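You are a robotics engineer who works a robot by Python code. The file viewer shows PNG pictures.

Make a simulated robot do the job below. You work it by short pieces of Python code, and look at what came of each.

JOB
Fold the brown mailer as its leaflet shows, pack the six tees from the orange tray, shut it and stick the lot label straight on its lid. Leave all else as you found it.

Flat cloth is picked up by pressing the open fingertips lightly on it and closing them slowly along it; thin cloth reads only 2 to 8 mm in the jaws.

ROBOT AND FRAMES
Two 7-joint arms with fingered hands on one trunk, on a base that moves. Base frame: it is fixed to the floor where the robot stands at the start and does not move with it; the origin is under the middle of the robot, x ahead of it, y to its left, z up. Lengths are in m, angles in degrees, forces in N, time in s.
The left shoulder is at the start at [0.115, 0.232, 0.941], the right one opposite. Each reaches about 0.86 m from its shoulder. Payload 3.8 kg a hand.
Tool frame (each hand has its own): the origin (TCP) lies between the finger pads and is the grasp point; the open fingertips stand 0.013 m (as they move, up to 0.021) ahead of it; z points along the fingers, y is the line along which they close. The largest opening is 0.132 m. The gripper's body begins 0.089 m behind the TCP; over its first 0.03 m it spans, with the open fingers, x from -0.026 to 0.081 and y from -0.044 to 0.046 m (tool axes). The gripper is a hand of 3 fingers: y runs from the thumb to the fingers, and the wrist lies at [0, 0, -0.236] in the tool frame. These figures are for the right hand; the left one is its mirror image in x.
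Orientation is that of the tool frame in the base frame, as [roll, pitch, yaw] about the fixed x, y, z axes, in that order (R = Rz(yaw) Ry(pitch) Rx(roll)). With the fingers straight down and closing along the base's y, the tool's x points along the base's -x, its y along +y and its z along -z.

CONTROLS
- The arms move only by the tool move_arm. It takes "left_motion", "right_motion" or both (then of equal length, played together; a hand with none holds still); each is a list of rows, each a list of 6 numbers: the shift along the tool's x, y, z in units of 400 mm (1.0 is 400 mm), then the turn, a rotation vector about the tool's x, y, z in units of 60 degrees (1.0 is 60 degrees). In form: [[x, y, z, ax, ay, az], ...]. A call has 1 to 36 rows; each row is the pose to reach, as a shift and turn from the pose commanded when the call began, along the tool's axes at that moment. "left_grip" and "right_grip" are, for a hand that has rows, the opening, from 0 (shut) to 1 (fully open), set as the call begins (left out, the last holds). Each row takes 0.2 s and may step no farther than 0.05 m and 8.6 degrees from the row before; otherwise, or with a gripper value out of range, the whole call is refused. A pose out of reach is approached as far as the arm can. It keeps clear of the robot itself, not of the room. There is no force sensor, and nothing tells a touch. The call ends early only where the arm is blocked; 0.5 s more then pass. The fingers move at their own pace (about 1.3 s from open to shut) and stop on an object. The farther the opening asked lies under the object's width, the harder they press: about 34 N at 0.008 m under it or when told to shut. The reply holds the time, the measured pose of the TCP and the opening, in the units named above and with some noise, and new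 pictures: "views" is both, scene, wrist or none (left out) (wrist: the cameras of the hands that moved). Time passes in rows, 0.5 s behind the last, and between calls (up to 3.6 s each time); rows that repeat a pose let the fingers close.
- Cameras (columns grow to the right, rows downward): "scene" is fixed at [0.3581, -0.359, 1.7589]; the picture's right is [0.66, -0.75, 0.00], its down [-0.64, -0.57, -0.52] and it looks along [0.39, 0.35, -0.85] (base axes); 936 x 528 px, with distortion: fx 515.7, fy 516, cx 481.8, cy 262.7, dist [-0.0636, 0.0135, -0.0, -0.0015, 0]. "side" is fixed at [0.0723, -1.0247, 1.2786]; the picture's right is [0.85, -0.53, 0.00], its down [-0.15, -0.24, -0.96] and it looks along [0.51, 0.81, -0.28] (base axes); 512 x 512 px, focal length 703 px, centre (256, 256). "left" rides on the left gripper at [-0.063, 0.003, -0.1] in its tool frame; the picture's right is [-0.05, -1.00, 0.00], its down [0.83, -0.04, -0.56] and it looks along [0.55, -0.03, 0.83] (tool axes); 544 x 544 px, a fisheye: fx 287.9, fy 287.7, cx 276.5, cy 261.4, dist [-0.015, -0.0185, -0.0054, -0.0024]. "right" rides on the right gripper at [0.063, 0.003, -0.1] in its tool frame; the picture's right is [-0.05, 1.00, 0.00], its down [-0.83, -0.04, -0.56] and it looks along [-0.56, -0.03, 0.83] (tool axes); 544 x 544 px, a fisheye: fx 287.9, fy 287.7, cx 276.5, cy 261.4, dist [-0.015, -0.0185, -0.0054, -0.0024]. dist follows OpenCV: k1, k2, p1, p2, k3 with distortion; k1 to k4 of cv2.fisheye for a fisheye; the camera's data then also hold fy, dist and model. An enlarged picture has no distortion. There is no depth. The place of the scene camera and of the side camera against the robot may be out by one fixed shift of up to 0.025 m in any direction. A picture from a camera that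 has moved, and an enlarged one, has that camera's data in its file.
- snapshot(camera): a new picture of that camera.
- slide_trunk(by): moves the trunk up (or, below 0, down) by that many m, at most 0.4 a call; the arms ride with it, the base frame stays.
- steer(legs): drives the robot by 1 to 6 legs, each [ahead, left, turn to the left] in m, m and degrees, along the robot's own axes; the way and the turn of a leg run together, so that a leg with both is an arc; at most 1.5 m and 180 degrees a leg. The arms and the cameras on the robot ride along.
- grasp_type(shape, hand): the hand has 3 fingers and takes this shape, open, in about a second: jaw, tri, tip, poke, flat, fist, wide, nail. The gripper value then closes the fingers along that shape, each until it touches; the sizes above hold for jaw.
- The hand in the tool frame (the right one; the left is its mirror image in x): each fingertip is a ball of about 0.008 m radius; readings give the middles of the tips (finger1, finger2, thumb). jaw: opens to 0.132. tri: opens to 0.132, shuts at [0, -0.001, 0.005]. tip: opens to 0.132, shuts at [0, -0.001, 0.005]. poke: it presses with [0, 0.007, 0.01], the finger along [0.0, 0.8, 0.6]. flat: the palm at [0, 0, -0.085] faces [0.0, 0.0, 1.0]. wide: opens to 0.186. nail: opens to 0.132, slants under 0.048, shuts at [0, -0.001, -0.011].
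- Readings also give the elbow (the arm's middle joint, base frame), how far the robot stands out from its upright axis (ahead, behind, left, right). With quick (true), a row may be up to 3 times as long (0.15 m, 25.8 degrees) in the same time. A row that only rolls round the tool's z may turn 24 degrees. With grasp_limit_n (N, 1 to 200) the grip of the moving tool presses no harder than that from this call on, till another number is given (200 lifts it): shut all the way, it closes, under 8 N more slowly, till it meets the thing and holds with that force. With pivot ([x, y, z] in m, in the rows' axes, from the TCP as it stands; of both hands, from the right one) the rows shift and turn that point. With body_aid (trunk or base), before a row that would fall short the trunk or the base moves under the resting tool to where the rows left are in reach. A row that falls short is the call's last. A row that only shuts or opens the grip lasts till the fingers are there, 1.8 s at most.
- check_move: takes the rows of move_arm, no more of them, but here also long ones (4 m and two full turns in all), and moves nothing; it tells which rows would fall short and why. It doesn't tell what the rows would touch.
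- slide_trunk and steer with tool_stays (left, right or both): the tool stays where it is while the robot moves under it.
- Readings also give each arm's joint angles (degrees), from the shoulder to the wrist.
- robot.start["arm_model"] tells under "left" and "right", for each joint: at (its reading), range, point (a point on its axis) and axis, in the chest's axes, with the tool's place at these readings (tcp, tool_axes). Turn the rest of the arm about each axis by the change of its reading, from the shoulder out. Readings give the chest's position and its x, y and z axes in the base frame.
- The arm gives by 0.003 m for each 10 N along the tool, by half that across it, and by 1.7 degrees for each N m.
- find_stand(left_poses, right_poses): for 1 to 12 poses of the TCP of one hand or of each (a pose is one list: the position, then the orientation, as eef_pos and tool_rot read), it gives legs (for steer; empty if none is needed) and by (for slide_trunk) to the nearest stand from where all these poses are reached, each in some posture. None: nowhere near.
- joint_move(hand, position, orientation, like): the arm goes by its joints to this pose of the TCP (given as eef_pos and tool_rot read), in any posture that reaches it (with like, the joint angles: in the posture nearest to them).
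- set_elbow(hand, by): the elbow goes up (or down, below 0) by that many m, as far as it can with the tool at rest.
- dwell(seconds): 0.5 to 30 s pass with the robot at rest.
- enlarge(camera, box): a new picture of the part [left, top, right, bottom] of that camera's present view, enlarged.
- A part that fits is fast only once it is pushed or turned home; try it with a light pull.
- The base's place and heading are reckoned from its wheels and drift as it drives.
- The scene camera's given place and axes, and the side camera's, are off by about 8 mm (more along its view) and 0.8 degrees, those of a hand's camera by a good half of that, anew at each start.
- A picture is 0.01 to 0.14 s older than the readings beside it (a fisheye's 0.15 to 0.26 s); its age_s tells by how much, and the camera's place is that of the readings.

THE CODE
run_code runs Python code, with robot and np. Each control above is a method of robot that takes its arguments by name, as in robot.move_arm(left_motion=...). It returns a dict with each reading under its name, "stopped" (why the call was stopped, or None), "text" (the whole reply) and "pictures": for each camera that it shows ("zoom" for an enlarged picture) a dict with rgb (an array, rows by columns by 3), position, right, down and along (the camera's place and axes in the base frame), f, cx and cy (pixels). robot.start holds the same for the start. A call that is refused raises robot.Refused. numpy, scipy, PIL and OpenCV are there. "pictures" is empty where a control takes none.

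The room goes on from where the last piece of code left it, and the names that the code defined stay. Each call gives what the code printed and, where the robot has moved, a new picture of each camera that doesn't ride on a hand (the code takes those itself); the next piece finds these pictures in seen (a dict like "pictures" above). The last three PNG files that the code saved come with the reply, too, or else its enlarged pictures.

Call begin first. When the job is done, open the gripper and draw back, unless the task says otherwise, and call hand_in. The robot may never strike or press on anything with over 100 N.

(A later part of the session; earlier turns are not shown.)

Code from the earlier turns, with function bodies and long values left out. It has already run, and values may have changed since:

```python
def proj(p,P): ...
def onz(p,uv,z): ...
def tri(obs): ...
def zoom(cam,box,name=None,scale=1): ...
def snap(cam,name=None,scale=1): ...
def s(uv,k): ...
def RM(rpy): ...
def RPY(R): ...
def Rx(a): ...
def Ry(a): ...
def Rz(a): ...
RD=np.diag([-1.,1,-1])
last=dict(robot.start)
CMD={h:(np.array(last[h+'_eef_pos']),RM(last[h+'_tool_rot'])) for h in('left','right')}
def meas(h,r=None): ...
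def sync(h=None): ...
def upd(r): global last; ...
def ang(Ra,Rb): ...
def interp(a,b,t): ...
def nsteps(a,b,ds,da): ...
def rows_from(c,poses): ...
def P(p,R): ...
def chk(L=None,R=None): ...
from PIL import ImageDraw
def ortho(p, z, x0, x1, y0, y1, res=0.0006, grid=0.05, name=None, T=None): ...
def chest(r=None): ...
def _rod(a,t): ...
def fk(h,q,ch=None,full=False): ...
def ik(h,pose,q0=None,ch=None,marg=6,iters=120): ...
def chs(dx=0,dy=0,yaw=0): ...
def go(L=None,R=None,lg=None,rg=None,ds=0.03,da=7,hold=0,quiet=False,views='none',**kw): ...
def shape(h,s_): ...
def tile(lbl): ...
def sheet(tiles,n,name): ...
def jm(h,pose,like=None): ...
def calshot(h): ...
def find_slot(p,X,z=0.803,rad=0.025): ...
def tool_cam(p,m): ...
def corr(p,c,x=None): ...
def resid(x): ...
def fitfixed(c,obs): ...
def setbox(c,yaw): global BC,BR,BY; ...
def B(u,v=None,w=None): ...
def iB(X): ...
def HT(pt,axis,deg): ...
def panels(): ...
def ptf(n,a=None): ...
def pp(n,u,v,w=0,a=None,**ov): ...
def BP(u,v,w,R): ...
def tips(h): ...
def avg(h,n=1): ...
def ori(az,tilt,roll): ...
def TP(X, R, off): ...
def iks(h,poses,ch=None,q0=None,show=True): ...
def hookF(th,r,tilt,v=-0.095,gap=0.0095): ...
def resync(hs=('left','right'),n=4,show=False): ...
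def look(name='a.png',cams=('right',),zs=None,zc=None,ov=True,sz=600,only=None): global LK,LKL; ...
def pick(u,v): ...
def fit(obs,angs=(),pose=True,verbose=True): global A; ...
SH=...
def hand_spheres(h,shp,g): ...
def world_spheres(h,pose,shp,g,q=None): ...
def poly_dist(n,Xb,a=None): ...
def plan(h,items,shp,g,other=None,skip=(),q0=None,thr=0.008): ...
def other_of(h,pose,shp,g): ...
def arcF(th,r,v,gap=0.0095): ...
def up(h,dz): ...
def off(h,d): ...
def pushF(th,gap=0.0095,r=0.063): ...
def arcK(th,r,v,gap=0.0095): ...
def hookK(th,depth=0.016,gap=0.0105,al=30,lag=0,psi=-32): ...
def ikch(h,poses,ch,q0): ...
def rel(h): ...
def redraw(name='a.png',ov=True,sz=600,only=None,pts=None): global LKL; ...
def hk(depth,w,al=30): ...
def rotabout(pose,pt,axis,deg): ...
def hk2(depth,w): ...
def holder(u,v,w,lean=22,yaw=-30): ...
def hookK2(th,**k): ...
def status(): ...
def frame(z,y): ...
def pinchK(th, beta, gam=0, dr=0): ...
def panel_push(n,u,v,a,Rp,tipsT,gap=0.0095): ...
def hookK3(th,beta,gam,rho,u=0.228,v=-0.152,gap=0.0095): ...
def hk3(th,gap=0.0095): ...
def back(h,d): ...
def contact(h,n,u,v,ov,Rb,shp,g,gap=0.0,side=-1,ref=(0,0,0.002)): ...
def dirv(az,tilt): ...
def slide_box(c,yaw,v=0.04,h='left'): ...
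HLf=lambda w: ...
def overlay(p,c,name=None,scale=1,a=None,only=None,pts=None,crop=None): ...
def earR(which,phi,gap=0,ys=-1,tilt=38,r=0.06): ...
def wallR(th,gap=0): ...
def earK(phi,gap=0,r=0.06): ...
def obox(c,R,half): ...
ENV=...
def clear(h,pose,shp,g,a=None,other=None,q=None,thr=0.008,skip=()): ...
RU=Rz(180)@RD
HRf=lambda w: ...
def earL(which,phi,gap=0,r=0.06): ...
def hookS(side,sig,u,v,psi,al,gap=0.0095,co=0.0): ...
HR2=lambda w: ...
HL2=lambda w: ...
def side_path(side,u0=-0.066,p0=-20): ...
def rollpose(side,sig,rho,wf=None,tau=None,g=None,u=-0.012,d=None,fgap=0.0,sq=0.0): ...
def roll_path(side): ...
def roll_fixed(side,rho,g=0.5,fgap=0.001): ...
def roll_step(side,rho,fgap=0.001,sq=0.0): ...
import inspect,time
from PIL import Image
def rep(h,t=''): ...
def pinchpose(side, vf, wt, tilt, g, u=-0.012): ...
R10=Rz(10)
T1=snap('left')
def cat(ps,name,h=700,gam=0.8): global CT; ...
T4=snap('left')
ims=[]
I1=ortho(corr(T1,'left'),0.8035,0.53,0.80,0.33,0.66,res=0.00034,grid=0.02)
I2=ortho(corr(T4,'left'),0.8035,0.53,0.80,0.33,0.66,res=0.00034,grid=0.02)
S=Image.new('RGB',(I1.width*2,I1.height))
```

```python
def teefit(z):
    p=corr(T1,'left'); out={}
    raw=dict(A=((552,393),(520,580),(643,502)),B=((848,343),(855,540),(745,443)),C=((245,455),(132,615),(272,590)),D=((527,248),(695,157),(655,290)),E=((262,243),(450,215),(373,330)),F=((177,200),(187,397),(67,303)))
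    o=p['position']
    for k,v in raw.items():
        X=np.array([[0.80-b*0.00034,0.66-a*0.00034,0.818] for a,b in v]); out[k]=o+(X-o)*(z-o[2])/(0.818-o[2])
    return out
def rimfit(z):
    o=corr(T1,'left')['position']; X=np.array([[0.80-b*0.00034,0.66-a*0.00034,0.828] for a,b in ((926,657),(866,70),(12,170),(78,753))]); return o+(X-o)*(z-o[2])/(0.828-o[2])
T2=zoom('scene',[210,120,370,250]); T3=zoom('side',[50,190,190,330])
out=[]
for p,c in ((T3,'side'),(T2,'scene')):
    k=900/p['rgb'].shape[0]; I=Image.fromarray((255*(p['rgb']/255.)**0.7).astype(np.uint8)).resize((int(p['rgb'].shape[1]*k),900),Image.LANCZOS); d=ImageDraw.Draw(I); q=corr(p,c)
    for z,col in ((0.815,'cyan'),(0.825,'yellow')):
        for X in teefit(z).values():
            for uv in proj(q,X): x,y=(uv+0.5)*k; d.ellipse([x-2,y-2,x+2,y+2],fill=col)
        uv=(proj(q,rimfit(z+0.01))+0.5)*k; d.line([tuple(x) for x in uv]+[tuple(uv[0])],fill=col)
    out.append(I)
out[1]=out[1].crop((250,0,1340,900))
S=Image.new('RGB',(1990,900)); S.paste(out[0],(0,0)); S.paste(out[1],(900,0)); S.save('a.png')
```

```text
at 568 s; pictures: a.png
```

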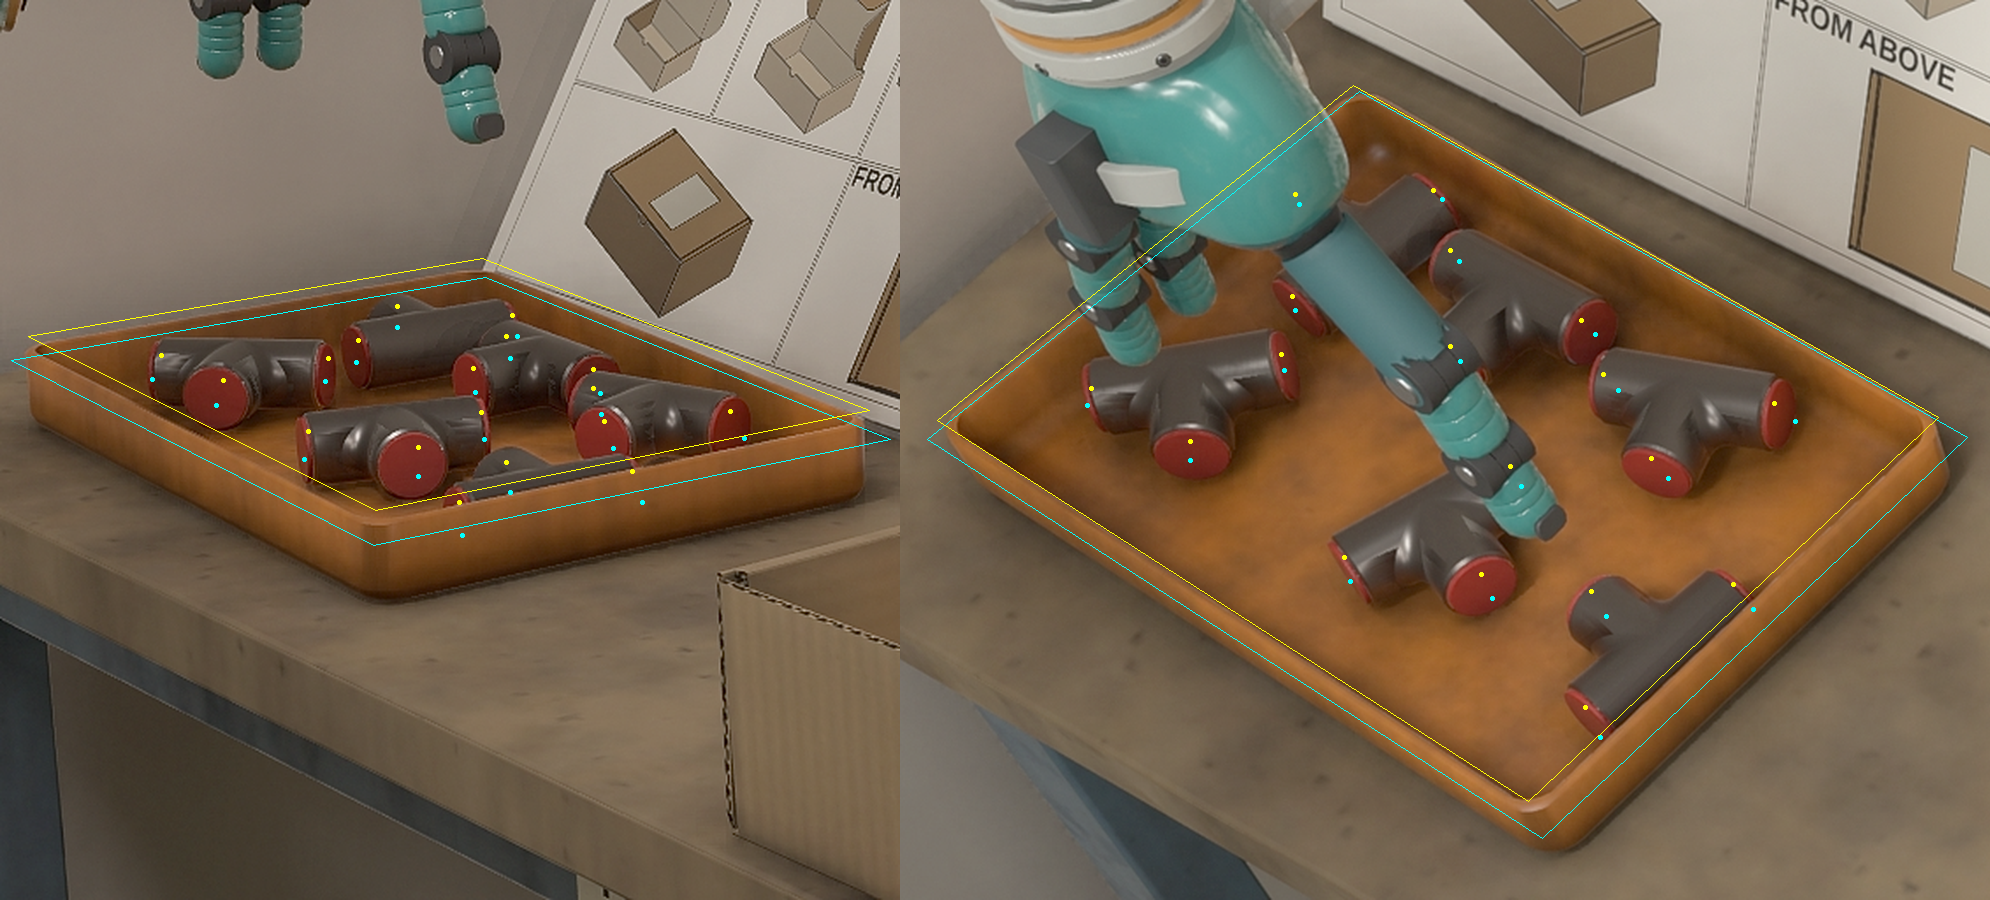

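```python
ZT=0.8182; TR_=0.013; TLn=0.0335; TBr=0.0345
TEE={}
for k,X in teefit(ZT).items():
    c=(X[0]+X[1])/2; a=X[0]-X[1]; L_=np.linalg.norm(a); a/=L_; b=np.cross([0,0,1],a)
    if b@(X[2]-c)<0: b=-b
    TEE[k]=(c,b); print(k,np.round(c,4),'len %.4f br %.4f'%(L_,b@(X[2]-c)),'bdir %.1f'%np.degrees(np.arctan2(b[1],b[0])))
RIM=rimfit(0.831); print(np.round(RIM,4))
tc=RIM.mean(0); ex=(RIM[1]-RIM[0]+RIM[2]-RIM[3]); ex/=np.linalg.norm(ex); ey=np.cross([0,0,1],ex); th=np.abs((RIM-tc)@np.array([ex,ey]).T).mean(0); print(tc,th,np.degrees(np.arctan2(ex[1],ex[0])))
def cyl_d(X,c,a,h0,h1,r):
    t=(X-c)@a; rad=np.linalg.norm(X-c-np.outer(t,a),axis=1)-r; ax=np.maximum(h0-t,t-h1)
    return np.hypot(np.maximum(rad,0),np.maximum(ax,0))+np.minimum(np.maximum(rad,ax),0)
def tee_d(X,t):
    c,b=t; a=np.cross(b,[0,0,1.]); return np.minimum(cyl_d(X,c,a,-TLn,TLn,TR_),cyl_d(X,c,b,0,TBr,TR_))
def tray_d(X):
    q=np.abs((X-tc)@np.array([ex,ey]).T)-(th-0.002-0.012); sd=np.linalg.norm(np.maximum(q,0),axis=1)+np.minimum(q.max(1),0)-0.012
    sd=sd+np.clip(0.831-X[:,2],0,0.03)*0.1
    return np.hypot(np.maximum(np.abs(sd)-0.002,0),np.maximum(X[:,2]-0.831,0))
def gr(kind,offs=0.0):
    # in tee frame (b = branch direction, a = b x z): returns centre (a,b), direction thumb->fingers (a,b), width
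    return {'b':((offs,(TBr-TR_)/2),(0,-1),TBr+TR_),'c':((offs,(TBr-TR_)/2),(0,1),TBr+TR_),'f+':((0,offs),(1,0),2*TLn),'f-':((0,offs),(-1,0),2*TLn),
            'g+':((0.0225,0),(0,-1),2*TR_),'g-':((-0.0225,0),(0,-1),2*TR_)}[kind]
def gpose(t,kind,offs=0.0,dz=0.0055):
    c,b=t; a=np.cross(b,[0,0,1.]); (ca,cb),(ya,yb),w=gr(kind,offs); y=ya*a+yb*b
    return P(c+ca*a+cb*b+[0,0,dz]+0.0005*y,frame([0,0,-1],y)),w
def gscore(k,kind,offs,rest,mg=0.009):
    ps,w=gpose(TEE[k],kind,offs); S,N=hand_spheres('left','jaw',(w+mg)/0.132); W=S[:,:3]@ps[1].T+ps[0]
    dt=(tray_d(W)-S[:,3]).min(); do={j:(tee_d(W,TEE[j])-S[:,3]).min() for j in rest if j!=k}
    y=ps[1][:,1]; return dt,{j:round(v*1000) for j,v in do.items() if v<0.006},(np.degrees(np.arctan2(y[1],y[0]))-90+180)%360-180
for k in TEE:
    for kind,offs in (('b',0),('c',0),('f+',0),('f-',0),('f+',0.006),('f-',0.006),('g+',0),('g-',0)):
        dt,do,yw=gscore(k,kind,offs,TEE); print(k,kind,offs,'tray %.0f'%(dt*1000),do,'yaw %.0f'%yw)
```

```text
A [0.6346 0.4778 0.8182] len 0.0644 br 0.0367 bdir -99.7
B [0.6499 0.3706 0.8182] len 0.0670 br 0.0362 bdir 92.0
C [0.6181 0.5958 0.8182] len 0.0665 br 0.0339 bdir -125.2
D [0.7311 0.4523 0.8182] len 0.0649 br 0.0333 bdir -151.6
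E [0.7221 0.5389 0.8182] len 0.0646 br 0.0348 bdir -171.5
F [0.6985 0.598  0.8182] len 0.0670 br 0.0391 bdir 92.9
[[0.5777 0.3472 0.831 ]
 [0.7746 0.3674 0.831 ]
 [0.7411 0.6538 0.831 ]
 [0.5455 0.6317 0.831 ]]
[0.6598 0.5    0.831 ] [0.0987 0.1437] 6.146625659646689
A b 0 tray 43 {} yaw -10
A c 0 tray 29 {'B': 3} yaw 170
A f+ 0 tray 0 {} yaw 80
A f- 0 tray 11 {'D': 6} yaw -100
A f+ 0.006 tray -1 {} yaw 80
A f- 0.006 tray 10 {'D': 3} yaw -100
A g+ 0 tray 27 {} yaw -10
A g- 0 tray 61 {} yaw -10
B b 0 tray -1 {} yaw -178
B c 0 tray 2 {'A': 2} yaw 2
B f+ 0 tray -9 {} yaw -88
B f- 0 tray -6 {} yaw 92
B f+ 0.006 tray -7 {} yaw -88
B f- 0.006 tray -0 {} yaw 92
B g+ 0 tray 2 {} yaw -178
B g- 0 tray -2 {} yaw -178
C b 0 tray -7 {} yaw -35
C c 0 tray 4 {} yaw 145
C f+ 0 tray -9 {} yaw 55
C f- 0 tray -0 {'F': -2} yaw -125
C f+ 0.006 tray -9 {} yaw 55
C f- 0.006 tray 4 {'F': 3} yaw -125
C g+ 0 tray -8 {} yaw -35
C g- 0 tray 5 {'F': -9} yaw -35
D b 0 tray -9 {} yaw -62
D c 0 tray -6 {} yaw 118
D f+ 0 tray 2 {'E': -6} yaw 28
D f- 0 tray -9 {'E': 5} yaw -152
D f+ 0.006 tray 7 {'E': -2} yaw 28
D f- 0.006 tray -6 {} yaw -152
D g+ 0 tray -9 {'E': 2} yaw -62
D g- 0 tray -8 {} yaw -62
E b 0 tray -8 {} yaw -82
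E c 0 tray -8 {} yaw 98
E f+ 0 tray 9 {'D': -2, 'F': -9} yaw 8
E f- 0 tray 4 {'D': -8, 'F': -6} yaw -172
E f+ 0.006 tray 15 {'D': -3, 'F': -8} yaw 8
E f- 0.006 tray 10 {'D': -7, 'F': -5} yaw -172
E g+ 0 tray -8 {'F': 5} yaw -82
E g- 0 tray -8 {} yaw -82
F b 0 tray -8 {'E': -12} yaw -177
F c 0 tray -8 {'E': -2} yaw 3
F f+ 0 tray -8 {'C': -1} yaw -87
F f- 0 tray -8 {'C': -9} yaw 93
F f+ 0.006 tray -8 {'C': 4} yaw -87
F f- 0.006 tray -8 {'C': -6} yaw 93
F g+ 0 tray 3 {'E': -11} yaw -177
F g- 0 tray 3 {'E': 2} yaw -177
at 568 s; pictures: none, as the robot has not moved
```

```python
q=np.array(last['left_joints']) if 'left_joints' in last else None
print([k for k in last if k.startswith('left')])
for nm,pos in (('trayF',[0.68,0.6,0.825]),('trayB',[0.65,0.37,0.825]),('box',B(0.02,0,0.02))):
    for sgn in (1,-1):
        q=None; o=[]
        for yw in range(0,sgn*241,sgn*30):
            q,e,an,mg=ik('left',P(pos,Rz(yw)@RD),q0=q); o.append('%d:%s%s'%(yw,np.round(q[4:]).astype(int).tolist(),'!' if e>0.002 or an>1 else ''))
        print(nm,' '.join(o))
```

```text
['left_eef_pos', 'left_tool_rot', 'left_width', 'left_shape', 'left_fingertips', 'left_joint angles', 'left_elbow']
trayF 0:[-67, 74, -120]! 30:[-68, 74, -90]! 60:[-67, 74, -60]! 90:[-67, 74, -30]! 120:[-67, 74, 0]! 150:[-68, 74, 30]! 180:[-68, 74, 60]! 210:[-68, 74, 90]! 240:[-68, 74, 120]!
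trayF 0:[-67, 74, -120]! -30:[-70, 74, -150]! -60:[-89, 75, -171]! -90:[-97, 68, -171]! -120:[-91, 36, -171]! -150:[-117, 13, -171]! -180:[-163, -74, -135]! -210:[-163, -74, -165]! -240:[-163, -77, -171]!
trayB 0:[-88, 68, -62] 30:[-89, 68, -32] 60:[-89, 68, -2] 90:[-89, 68, 28] 120:[-89, 68, 58] 150:[-89, 68, 89] 180:[-89, 68, 119] 210:[-88, 68, 148] 240:[-60, 47, 171]
trayB 0:[-88, 68, -62] -30:[-89, 68, -91] -60:[-89, 69, -121] -90:[-89, 69, -151] -120:[-90, 62, -171]! -150:[-95, 27, -171]! -180:[-125, 20, -171]! -210:[-163, -10, -169]! -240:[-163, -36, -171]!
box 0:[-83, 74, -46] 30:[-84, 74, -16] 60:[-84, 74, 14] 90:[-84, 74, 44] 120:[-84, 74, 74] 150:[-84, 74, 104] 180:[-82, 73, 134] 210:[-72, 70, 163] 240:[-47, 78, 171]!
box 0:[-83, 74, -46] -30:[-84, 74, -76] -60:[-84, 74, -106] -90:[-86, 75, -136] -120:[-87, 75, -166] -150:[-85, 62, -171]! -180:[-90, 36, -171]! -210:[-163, -34, -111]! -240:[-163, -34, -141]!
at 568 s; pictures: none, as the robot has not moved
```

```python
GR={'A':('b',0),'B':('f-',0.007),'C':('c',0),'D':('f+',0.005),'F':('g-',0),'E':('f+',0.003)}
poses=[gpose(TEE[k],*v)[0] for k,v in GR.items()]+[BP(0.035,-0.05,0.02,RU),BP(-0.04,-0.07,0.02,RD),BP(0.0,-0.07,0.13,Rz(90)@RD)]
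r=robot.find_stand(left_poses=[list(map(float,np.r_[p[0],RPY(p[1])])) for p in poses]); print(r['text'])
print(chest())
c0=chest()
for dz,dy in ((0,0),(-0.05,0),(-0.09,0),(-0.13,0),(-0.09,0.1),(0,0.15)):
    ch=(c0[0]+[0,dy,dz],c0[1]); o=[]
    for ps in poses:
        yw=(np.degrees(np.arctan2(ps[1][1,1],ps[1][0,1]))-90+70)%360-70
        q0=np.array([100,60,-100,80,-75,70,-80+yw]); q,e,an,mg=ik('left',ps,q0=q0,ch=ch); o.append('J4 %d m%d%s'%(q[3],mg,'!' if e>0.002 or an>1 else ''))
    print(dz,dy,o)
```

```text
legs: [[0.15, 0.0, 0.0]]
by: -0.1
(array([ 0.1599, -0.0046,  1.1836]), array([[ 0.9869, -0.106 ,  0.1219],
       [ 0.1052,  0.9944,  0.013 ],
       [-0.1226,  0.    ,  0.9925]]))
0 0 ['J4 74 m46', 'J4 80 m45', 'J4 56 m45', 'J4 37 m34', 'J4 11 m8!', 'J4 10 m7!', 'J4 10 m7!', 'J4 37 m18', 'J4 22 m16']
-0.05 0 ['J4 78 m42', 'J4 83 m42', 'J4 60 m41', 'J4 44 m37', 'J4 17 m14', 'J4 11 m8', 'J4 10 m7!', 'J4 44 m22', 'J4 23 m18']
-0.09 0 ['J4 79 m38', 'J4 85 m39', 'J4 62 m37', 'J4 47 m34', 'J4 25 m22', 'J4 13 m10', 'J4 10 m7!', 'J4 47 m24', 'J4 19 m16']
-0.13 0 ['J4 80 m35', 'J4 86 m36', 'J4 63 m34', 'J4 48 m31', 'J4 28 m25', 'J4 18 m15', 'J4 10 m7!', 'J4 48 m26', 'J4 11 m8']
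-0.09 0.1 ['J4 91 m39', 'J4 91 m39', 'J4 82 m39', 'J4 61 m36', 'J4 60 m37', 'J4 53 m35', 'J4 10 m6!', 'J4 10 m0!', 'J4 10 m6!']
0 0.15 ['J4 89 m46', 'J4 86 m45', 'J4 84 m47', 'J4 58 m43', 'J4 63 m45', 'J4 53 m42', 'J4 10 m0!', 'J4 18 m0!', 'J4 10 m0!']
at 568 s; pictures: scene, side
```

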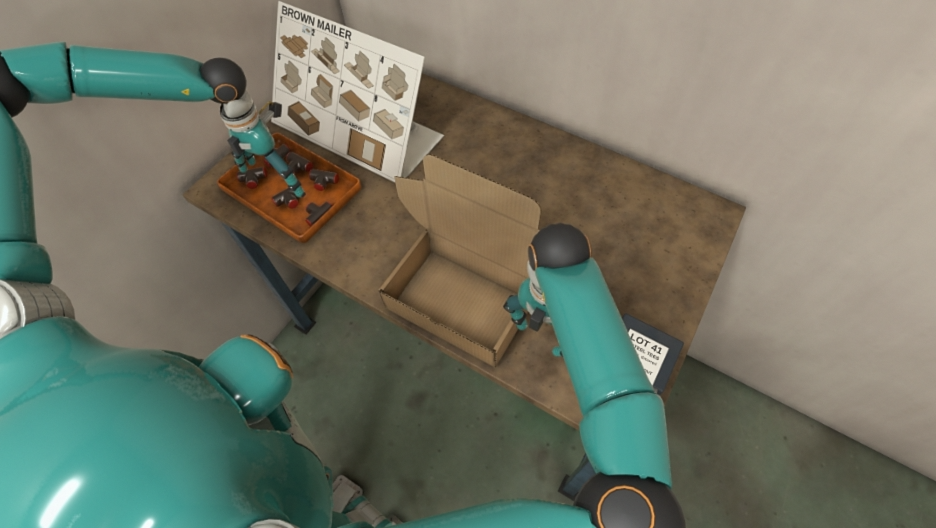

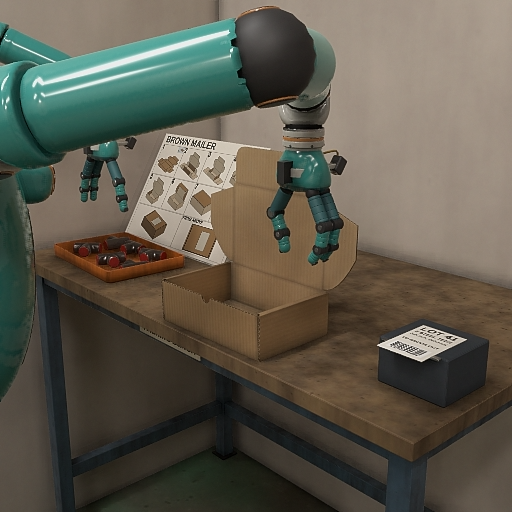

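```python
print(last['text'])
for dz,dx in ((0,0.08),(0,0.1),(0,0.12),(-0.06,0.1)):
    ch=(c0[0]+[dx*0.9945,dx*0.1045,dz],c0[1]); o=[]
    for ps in poses:
        yw=(np.degrees(np.arctan2(ps[1][1,1],ps[1][0,1]))-90+70)%360-70
        q0=np.array([100,60,-100,80,-75,70,-80+yw]); q,e,an,mg=ik('left',ps,q0=q0,ch=ch); o.append('J4 %d m%d%s'%(q[3],mg,'!' if e>0.002 or an>1 else ''))
    print(dz,dx,o)
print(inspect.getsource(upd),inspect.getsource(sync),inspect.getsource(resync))
```

```text
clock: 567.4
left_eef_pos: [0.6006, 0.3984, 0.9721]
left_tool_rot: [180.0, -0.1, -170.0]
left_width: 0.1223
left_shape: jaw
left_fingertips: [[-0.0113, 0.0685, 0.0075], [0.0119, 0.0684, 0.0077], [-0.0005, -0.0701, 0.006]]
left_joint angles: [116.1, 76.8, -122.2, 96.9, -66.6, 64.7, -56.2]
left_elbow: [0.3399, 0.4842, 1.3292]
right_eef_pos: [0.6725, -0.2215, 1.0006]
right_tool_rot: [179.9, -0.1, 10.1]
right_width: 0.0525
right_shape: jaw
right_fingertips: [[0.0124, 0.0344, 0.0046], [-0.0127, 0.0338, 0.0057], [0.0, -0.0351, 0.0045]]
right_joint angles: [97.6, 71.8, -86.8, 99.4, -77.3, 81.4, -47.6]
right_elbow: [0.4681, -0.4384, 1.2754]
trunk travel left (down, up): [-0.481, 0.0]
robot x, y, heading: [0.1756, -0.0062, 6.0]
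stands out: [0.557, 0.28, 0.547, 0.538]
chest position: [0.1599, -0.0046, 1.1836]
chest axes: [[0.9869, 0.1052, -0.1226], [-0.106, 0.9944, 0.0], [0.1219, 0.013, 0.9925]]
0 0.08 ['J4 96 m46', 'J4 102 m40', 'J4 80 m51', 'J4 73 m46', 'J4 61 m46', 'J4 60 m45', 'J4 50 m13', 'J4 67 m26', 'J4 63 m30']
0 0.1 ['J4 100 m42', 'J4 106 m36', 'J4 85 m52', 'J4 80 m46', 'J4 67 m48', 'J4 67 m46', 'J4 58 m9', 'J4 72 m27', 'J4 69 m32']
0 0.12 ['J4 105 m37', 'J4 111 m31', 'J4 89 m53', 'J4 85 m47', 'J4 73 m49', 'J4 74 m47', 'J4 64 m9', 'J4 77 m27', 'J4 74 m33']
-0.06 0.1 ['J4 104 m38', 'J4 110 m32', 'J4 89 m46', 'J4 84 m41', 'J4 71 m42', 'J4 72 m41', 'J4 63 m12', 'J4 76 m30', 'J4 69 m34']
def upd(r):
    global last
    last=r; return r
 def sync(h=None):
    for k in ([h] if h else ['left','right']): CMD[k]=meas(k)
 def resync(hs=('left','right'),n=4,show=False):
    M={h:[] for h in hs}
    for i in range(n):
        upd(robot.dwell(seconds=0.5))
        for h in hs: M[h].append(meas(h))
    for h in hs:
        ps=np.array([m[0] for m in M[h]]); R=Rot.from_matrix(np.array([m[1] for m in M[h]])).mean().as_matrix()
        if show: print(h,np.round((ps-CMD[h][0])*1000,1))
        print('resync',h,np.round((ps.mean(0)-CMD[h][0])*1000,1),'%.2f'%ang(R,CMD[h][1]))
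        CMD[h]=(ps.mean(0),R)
at 568 s; pictures: none, as the robot has not moved
```

```python
go(L=P([0.55,0.43,0.97],R10@RD),R=BP(-0.15,-0.24,0.2,RU),lg=1.0,quiet=True)
r=upd(robot.steer(legs=[[0.09,0,0]])); print(r['stopped'],r['robot x, y, heading']); sync(); resync(('left','right'),2)
go(L=P([0.645,0.44,0.94],R10@RD),hold=1)
T5=snap('left')
I1=ortho(corr(T4,'left'),ZT,0.53,0.80,0.33,0.66,res=0.00034,grid=0.02)
I2=ortho(corr(T5,'left'),ZT,0.53,0.80,0.33,0.66,res=0.00034,grid=0.02)
def drawtees(I,x1=0.80,y1=0.66,res=0.00034,ts=None):
    d=ImageDraw.Draw(I)
    for k,(c,b) in (ts or TEE).items():
        a=np.cross(b,[0,0,1.]); pts=[c+a*x+b*y for x,y in ((-TLn,-TR_),(TLn,-TR_),(TLn,TR_),(TR_,TR_),(TR_,TBr),(-TR_,TBr),(-TR_,TR_),(-TLn,TR_),(-TLn,-TR_))]
        d.line([((y1-p[1])/res,(x1-p[0])/res) for p in pts],fill='lime'); d.text(((y1-c[1])/res,(x1-c[0])/res),k,fill='white')
    return I
S=Image.new('RGB',(I1.width*2,I1.height)); S.paste(drawtees(I1),(0,0)); S.paste(drawtees(I2),(I1.width,0)); S.save('a.png')
```

```text
None [0.265, 0.0074, 6.0]
resync left [ 0.3 -0.  -0.2] 0.00
resync right [-0.   0.8  0. ] 0.00
L box [0.0279 0.4566 0.1363] err [-1.3  0.3 -0.2] 0.2 w 0.1317 J [ 111   85 -122  104  -74   62  -56] elb [0.39 0.52 1.31]
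R box [-0.0655 -0.2413  0.2   ] err [0.1 0.1 0.2] 0.0 w 0.0525 J [ 96  89 -86 120 -78  80 -45] elb [ 0.48 -0.49  1.28]
at 572 s; pictures: scene, side, a.png
```

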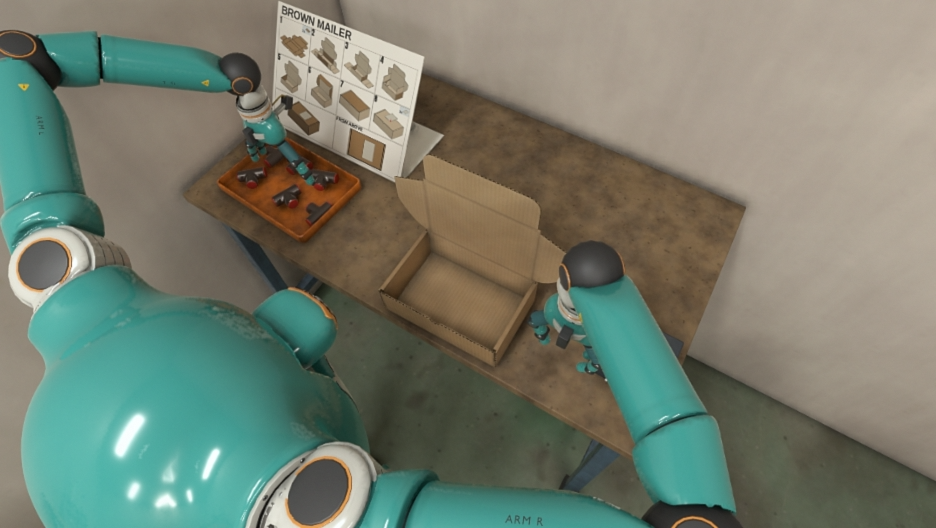

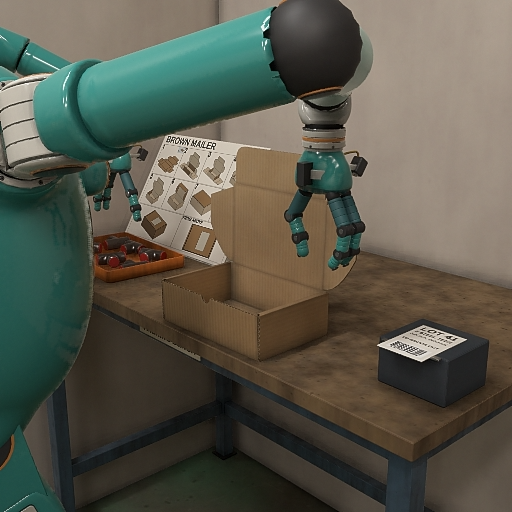

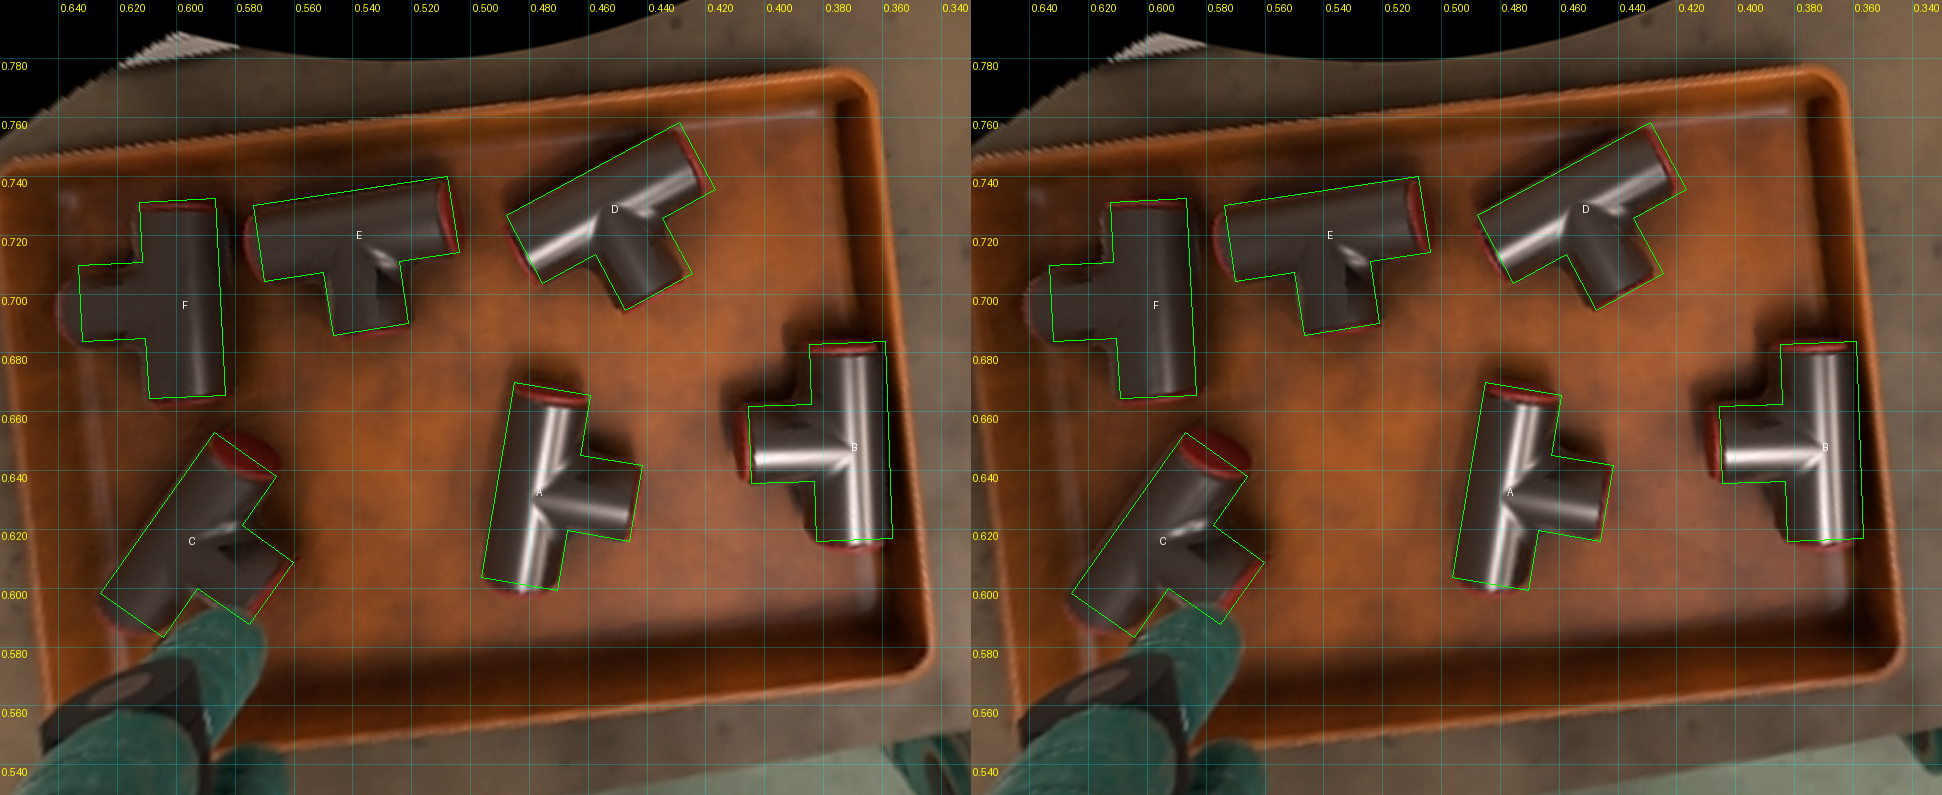

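```python
for k in TEE: TEE[k]=(TEE[k][0]+[-0.0005,0.0008,0],TEE[k][1])
TLn=0.0328; TBr=0.0338
def tee_pts(t):
    c,b=t; a=np.cross(b,[0,0,1.]); return np.array([c+a*x+b*y for x,y in ((-TLn,-TR_),(-TLn/2,-TR_),(0,-TR_),(TLn/2,-TR_),(TLn,-TR_),(TLn,0),(TLn,TR_),(TR_,TR_),(TR_,TBr),(0,TBr),(-TR_,TBr),(-TR_,TR_),(-TLn,TR_),(-TLn,0))])
HS={}
def hs_for(kind):
    if kind not in HS:
        S,N=hand_spheres('left','jaw',(gr(kind)[2]+0.008)/0.132); HS[kind]=S
    return HS[kind]
def box_d(X):
    inn=np.minimum(0.0795-np.abs(X[:,0]),0.120-np.abs(X[:,1])); d=np.where(X[:,2]>0.079,np.hypot(np.maximum(inn,0),X[:,2]-0.079),inn)
    return np.minimum(d,0.0795+0.035*X[:,2]-X[:,0])
def place_score(kind,offs,x,prev,detail=False):
    t=(np.array([x[0],x[1],TR_]),np.array([np.cos(x[2]),np.sin(x[2]),0])); ps,w=gpose(t,kind,offs,dz=0.0055+0.003); S=hs_for(kind); W=S[:,:3]@ps[1].T+ps[0]
    s1=(box_d(W)-S[:,3]).min()-0.003; lo=W[:,2]<0.05; pts=tee_pts(t)
    s2=min([(tee_d(W[lo],p)-S[lo,3]).min() for p in prev]+[1]); s3=min([min(tee_d(pts,p).min(),tee_d(tee_pts(p),t).min()) for p in prev]+[1])-0.002
    s4=min((0.078-pts[:,0]).min(),(pts[:,0]+0.060).min(),(0.105-np.abs(pts[:,1])).min())
    y=ps[1][:,1]; yw=(np.degrees(np.arctan2(y[1],y[0]))-90+BY+130)%360-130
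    s5=(200-yw)*0.001 if yw>0 else (yw+105)*0.001
    if detail: return t,np.round(np.array([s1,s2,s3,s4])*1000,1),round(yw)
    return min(s1,s2,s3,s4,s5),t
rng=np.random.default_rng(0)
OPT={'A':[('b',0),('c',0),('g+',0),('g-',0)],'B':[('f-',0.007)],'C':[('c',0)],'D':[('f+',0.005)],'F':[('g-',0)],'E':[('f+',0.003)]}
# feasible single placements for each grasp
FE={}
t0=time.time()
for kind,offs in {o for v in OPT.values() for o in v}:
    L_=[]
    for th_ in np.radians(np.arange(0,360,15)):
        for u in np.arange(-0.048,0.068,0.006):
            for v in np.arange(-0.093,0.094,0.006):
                if place_score(kind,offs,(u,v,th_),[])[0]>0: L_.append((u,v,th_))
    FE[(kind,offs)]=np.array(L_); print(kind,offs,len(L_),np.round(FE[(kind,offs)][:,:2].min(0),3),np.round(FE[(kind,offs)][:,:2].max(0),3))
print(time.time()-t0)
```

```text
f+ 0.003 1785 [-0.042 -0.087] [0.03  0.087]
f- 0.007 1750 [-0.042 -0.087] [0.042 0.087]
g+ 0 2291 [-0.024 -0.069] [0.03  0.069]
c 0 1844 [-0.024 -0.069] [0.036 0.069]
f+ 0.005 1754 [-0.042 -0.087] [0.03  0.087]
b 0 1734 [-0.024 -0.069] [0.036 0.069]
g- 0 1897 [-0.024 -0.069] [0.042 0.069]
48.42603373527527
at 572 s; pictures: none, as the robot has not moved
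```

```python
from scipy.optimize import minimize
# vectorised 2-D search
def tee_d2(X,Tt):
    # X (n,m,3) ; Tt=(u,v,th)
    c=np.array([Tt[0],Tt[1],TR_]); b=np.array([np.cos(Tt[2]),np.sin(Tt[2]),0]); return tee_d(X.reshape(-1,3),(c,b)).reshape(X.shape[:2])
PRE={}
for key,F_ in FE.items():
    S=hs_for(key[0]); lo=S[:,2]>-0.022; Wl=[];Pl=[]
    for x in F_:
        t=(np.array([x[0],x[1],TR_]),np.array([np.cos(x[2]),np.sin(x[2]),0])); ps,w=gpose(t,*key,dz=0.0085); Wl.append(S[lo,:3]@ps[1].T+ps[0]); Pl.append(np.vstack([tee_pts(t),t[0]]))
    PRE[key]=(np.array(Wl),S[lo,3],np.array(Pl))
CACHE={}
def compat(key,x):
    kk=(key,tuple(x))
    if kk not in CACHE:
        W,r_,Pp=PRE[key]; CACHE[kk]=np.minimum((tee_d2(W,x)-r_).min(1),tee_d2(Pp,x).min(1)-0.002).astype(np.float32)
    return CACHE[kk]
import itertools
orders=[o for o in itertools.permutations('ABCDEF') if o.index('C')<o.index('F')<o.index('E') and o.index('D')<o.index('E')]
best=[]; t0=time.time(); cnt=np.zeros(7)
while time.time()-t0<100:
    o=orders[rng.integers(len(orders))]; sol=[]; sc=1; thr=-0.002
    dirn=rng.normal(size=2); 
    for k in o:
        key=OPT[k][rng.integers(len(OPT[k]))]; F_=FE[key]; m=np.ones(len(F_))
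        for _,_,x in sol: m=np.minimum(m,compat(key,x))
        ok=np.where(m>thr)[0]
        if not len(ok): break
        cen=PRE[key][2][ok].mean(1)[:,:2]
        val=np.abs(cen[:,1])*0.6+np.abs(cen[:,0]-0.008)*rng.uniform(0,1.5)+0.2*cen@dirn+rng.normal(size=len(ok))*0.004-(np.minimum(m[ok],0.03)*rng.uniform(0,2))
        i=ok[val.argmax()]; sol.append((k,key,F_[i])); sc=min(sc,m[i])
    cnt[len(sol)]+=1
    if len(sol)>=5: best.append((len(sol),sc,sol))
print(cnt); best.sort(key=lambda b:(-b[0],-b[1]))
for b in best[:4]: print(b[0],round(b[1],4),[(k,key[0],np.round(x[:2],3).tolist(),round(np.degrees(x[2]))) for k,key,x in b[2]])
```

```text
[   0.    0.    1.  158. 1514.  677.    7.]
6 -0.0018 [('D', 'f+', [-0.0, 0.087], 270), ('C', 'c', [0.036, 0.039], 270), ('A', 'g-', [0.042, -0.063], 45), ('F', 'g-', [-0.018, -0.069], 300), ('B', 'f-', [-0.0, -0.027], 105), ('E', 'f+', [-0.042, 0.033], 0)]
6 -0.0018 [('B', 'f-', [-0.0, -0.081], 105), ('D', 'f+', [-0.042, -0.021], 0), ('C', 'c', [-0.024, 0.033], 105), ('A', 'g-', [0.042, 0.039], 90), ('F', 'g-', [0.042, -0.009], 90), ('E', 'f+', [-0.0, 0.087], 270)]
6 -0.0018 [('D', 'f+', [-0.006, -0.087], 90), ('B', 'f-', [-0.042, -0.021], 0), ('C', 'c', [-0.024, 0.033], 105), ('F', 'g-', [0.042, 0.039], 90), ('E', 'f+', [-0.0, 0.087], 270), ('A', 'b', [0.036, -0.033], 90)]
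6 -0.0018 [('D', 'f+', [-0.006, -0.087], 90), ('B', 'f-', [-0.042, -0.021], 0), ('C', 'c', [-0.024, 0.033], 105), ('A', 'g-', [0.042, 0.039], 90), ('F', 'g-', [0.042, -0.027], 60), ('E', 'f+', [-0.0, 0.087], 270)]
at 572 s; pictures: none, as the robot has not moved
```

```python
def pscores(kind,offs,x,prev,lift=0.007):
    t=(np.array([x[0],x[1],TR_]),np.array([np.cos(x[2]),np.sin(x[2]),0])); ps,w=gpose(t,kind,offs,dz=0.0055+lift); S=hs_for(kind); W=S[:,:3]@ps[1].T+ps[0]
    s=[(box_d(W)-S[:,3]).min()-0.002]; lo=W[:,2]<0.05; pts=tee_pts(t)
    for p in prev: s+=[(tee_d(W[lo],p)-S[lo,3]).min()+0.001,min(tee_d(pts,p).min(),tee_d(tee_pts(p),t).min())-0.001]
    s+=[(0.078-pts[:,0]).min(),(pts[:,0]+0.064).min(),(0.108-np.abs(pts[:,1])).min()]
    y=ps[1][:,1]; yw=(np.degrees(np.arctan2(y[1],y[0]))-90+BY+130)%360-130
    s.append((200-yw)*0.001 if yw>0 else (yw+105)*0.001)
    return s,t,yw
def allsc(z,sol):
    prev=[];o=[]
    for i,(k,key,_) in enumerate(sol):
        s_,t,yw=pscores(*key,(z[3*i]/100,z[3*i+1]/100,z[3*i+2]/3),prev); o+=s_; prev.append(t)
    return np.array(o)*1000
res=[]; t0=time.time()
for b in [b for b in best if b[0]==6]:
    sol=b[2]; z0=np.r_[np.ravel([[x[0]*100,x[1]*100,x[2]*3] for _,_,x in sol]),-2]
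    so=minimize(lambda z:-z[-1],z0,jac=lambda z:np.r_[np.zeros(18),-1],constraints={'type':'ineq','fun':lambda z:allsc(z,sol)-z[-1]},method='SLSQP',options=dict(maxiter=30,eps=1e-3))
    z=so.x; res.append((allsc(z,sol).min(),[(k,key,np.array([z[3*i]/100,z[3*i+1]/100,z[3*i+2]/3])) for i,(k,key,_) in enumerate(sol)]))
    if time.time()-t0>110: break
res.sort(key=lambda r:-r[0])
def drawsol(sol,k=2400):
    I=Image.new('RGB',(int(0.26*k),int(0.18*k)),'white'); d=ImageDraw.Draw(I); f=lambda p:((0.13-p[1])*k,(0.09-p[0])*k)
    d.rectangle([*f((0.0795,0.12)),*f((-0.0795,-0.12))],outline='brown'); prev=[]
    for i,(kk,key,x) in enumerate(sol):
        s_,t,yw=pscores(*key,x,prev); prev.append(t); d.polygon([f(p) for p in tee_pts(t)],outline='black'); d.text(f(t[0]),'%d %s %s y%d'%(i,kk,key[0],yw),fill='red')
    return I
S=Image.new('RGB',(1890,880),'white')
for i,r_ in enumerate(res[:6]): print(round(r_[0],1)); S.paste(drawsol(r_[1]),((i%3)*630,(i//3)*440))
S.save('a.png')
```

```text
4.4
4.0
3.4
3.2
2.9
2.7
at 572 s; pictures: a.png
```

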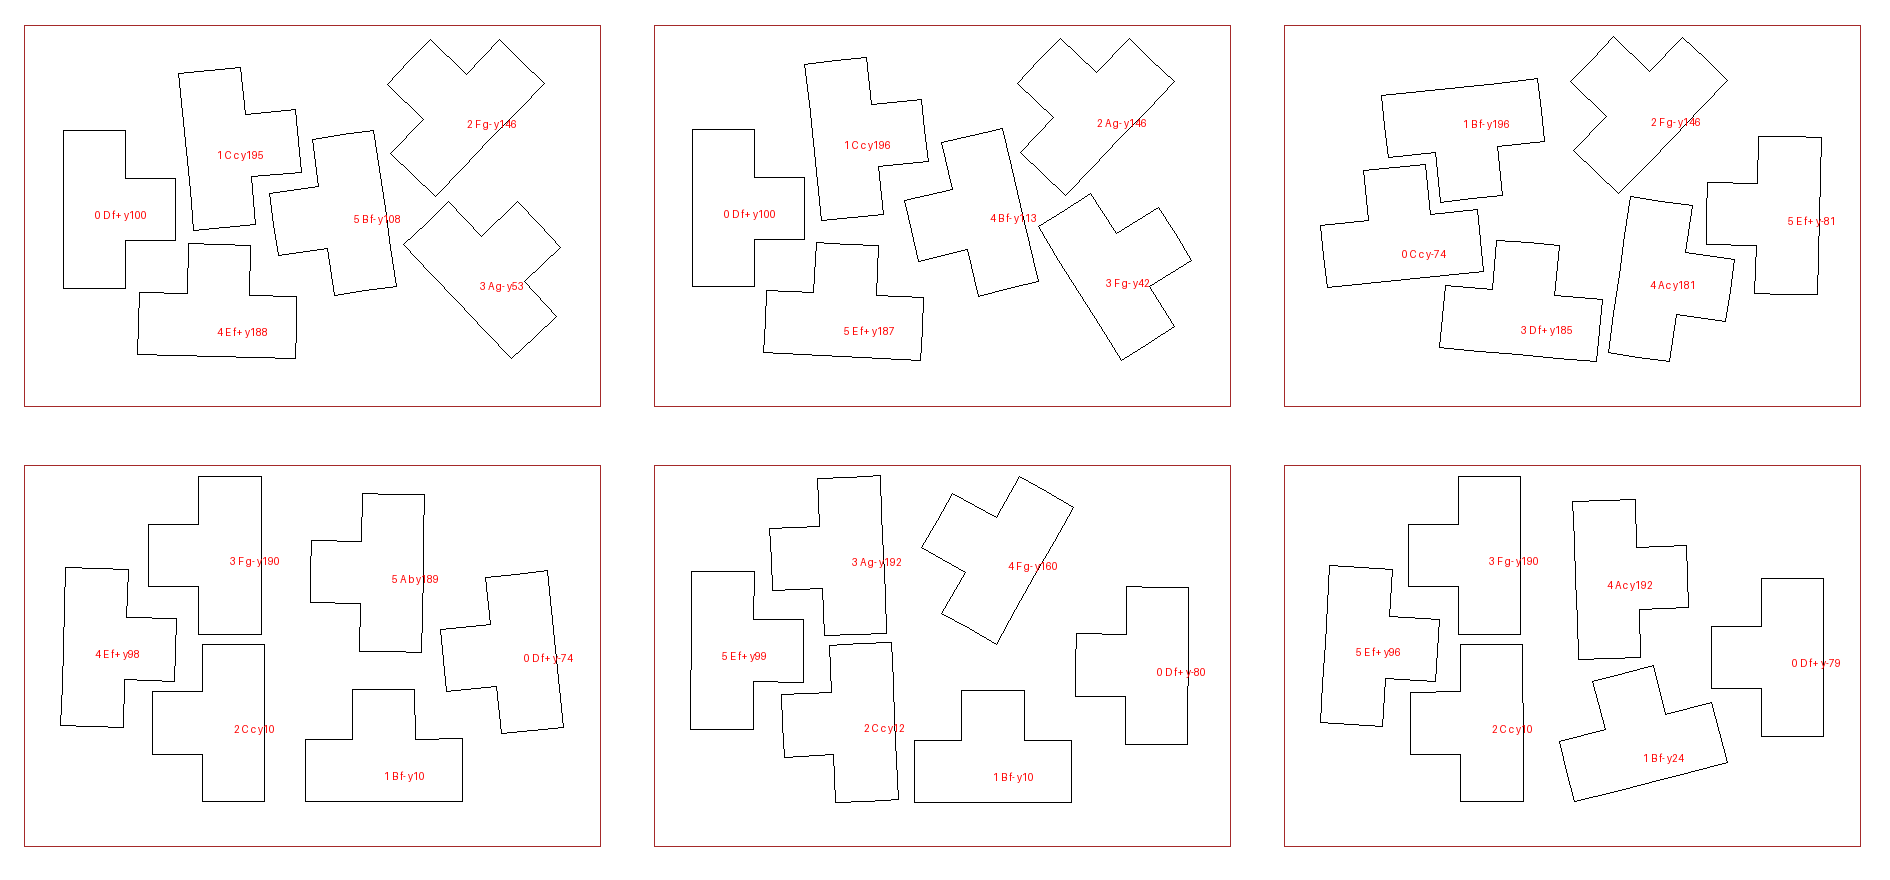

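```python
SOL={k:(key,x) for k,key,x in res[0][1]}; print(SOL)
def yawof(R):
    y=R[:,1]; return (np.degrees(np.arctan2(y[1],y[0]))-90+130)%360-130
def ypath(p1,y1,h='left'):
    p0=CMD[h][0]; y0=yawof(CMD[h][1]); n=max(1,int(np.ceil(abs(y1-y0)/30)),int(np.ceil(np.linalg.norm(p1-p0)/0.08)))
    return [P(p0+(np.array(p1)-p0)*(i+1)/n,Rz(y0+(y1-y0)*(i+1)/n)@RD) for i in range(n)]
def teeov(p,cam,ts,k=1.5,gam=0.75):
    I=Image.fromarray((255*(p['rgb']/255.)**gam).astype(np.uint8)); I=I.resize((int(I.width*k),int(I.height*k)),Image.LANCZOS); d=ImageDraw.Draw(I); q=corr(p,cam)
    for t in ts:
        uv=(proj(q,tee_pts(t))+0.5)*k; d.line([tuple(x) for x in uv]+[tuple(uv[0])],fill='lime')
    return I
def row(ims,name='a.png'):
    S=Image.new('RGB',(sum(i.width for i in ims),max(i.height for i in ims))); x=0
    for i in ims: S.paste(i,(x,0)); x+=i.width
    if S.width>1990: S=S.resize((1990,int(S.height*1990/S.width)),Image.LANCZOS)
    S.save(name)
def over(k,mg=0.009):
    ps,w=gpose(TEE[k],*SOL[k][0]); y=yawof(ps[1])
    go(L=ypath(np.r_[ps[0][:2],0.94],y),lg=(w+mg)/0.132,ds=0.04,da=8,quiet=True)
    go(L=P(ps[0]+[0,0,0.04],ps[1]),quiet=True); resync(('left',),2); go(L=P(ps[0]+[0,0,0.032],ps[1]),hold=1)
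    p=snap('left'); I=teeov(p,'left',TEE.values()); c=TEE[k][0]
    O=drawtees(ortho(corr(p,'left'),ZT,c[0]-0.07,c[0]+0.07,c[1]-0.08,c[1]+0.08,res=0.00017,grid=0.02),c[0]+0.07,c[1]+0.08,0.00017)
    row([I,O])
over('D')
```

```text
{'D': (('f+', 0.005), array([0.0028, 0.0906, 4.7124])), 'C': (('c', 0), array([0.028 , 0.0394, 4.8085])), 'F': (('g-', 0), array([ 0.0408, -0.0647,  0.8052])), 'A': (('g-', 0), array([-0.0268, -0.0701,  5.4695])), 'E': (('f+', 0.003), array([-0.0457,  0.0394, -0.0276])), 'B': (('f-', 0.007), array([ 0.0014, -0.0176,  1.7138]))}
resync left [ 1.7 -1.5 -0.5] 0.40
L box [0.1082 0.4539 0.0534] err [-2.6  0.8  1.2] 0.4 w 0.0742 J [  98   67 -121   79  -65   54  -48] elb [0.48 0.48 1.26]
R box [-0.0655 -0.2413  0.1997] err [ 0.1  0.1 -0.1] 0.0 w 0.0525 J [ 95  89 -86 119 -78  80 -45] elb [ 0.48 -0.49  1.28]
at 576 s; pictures: scene, side, a.png
```

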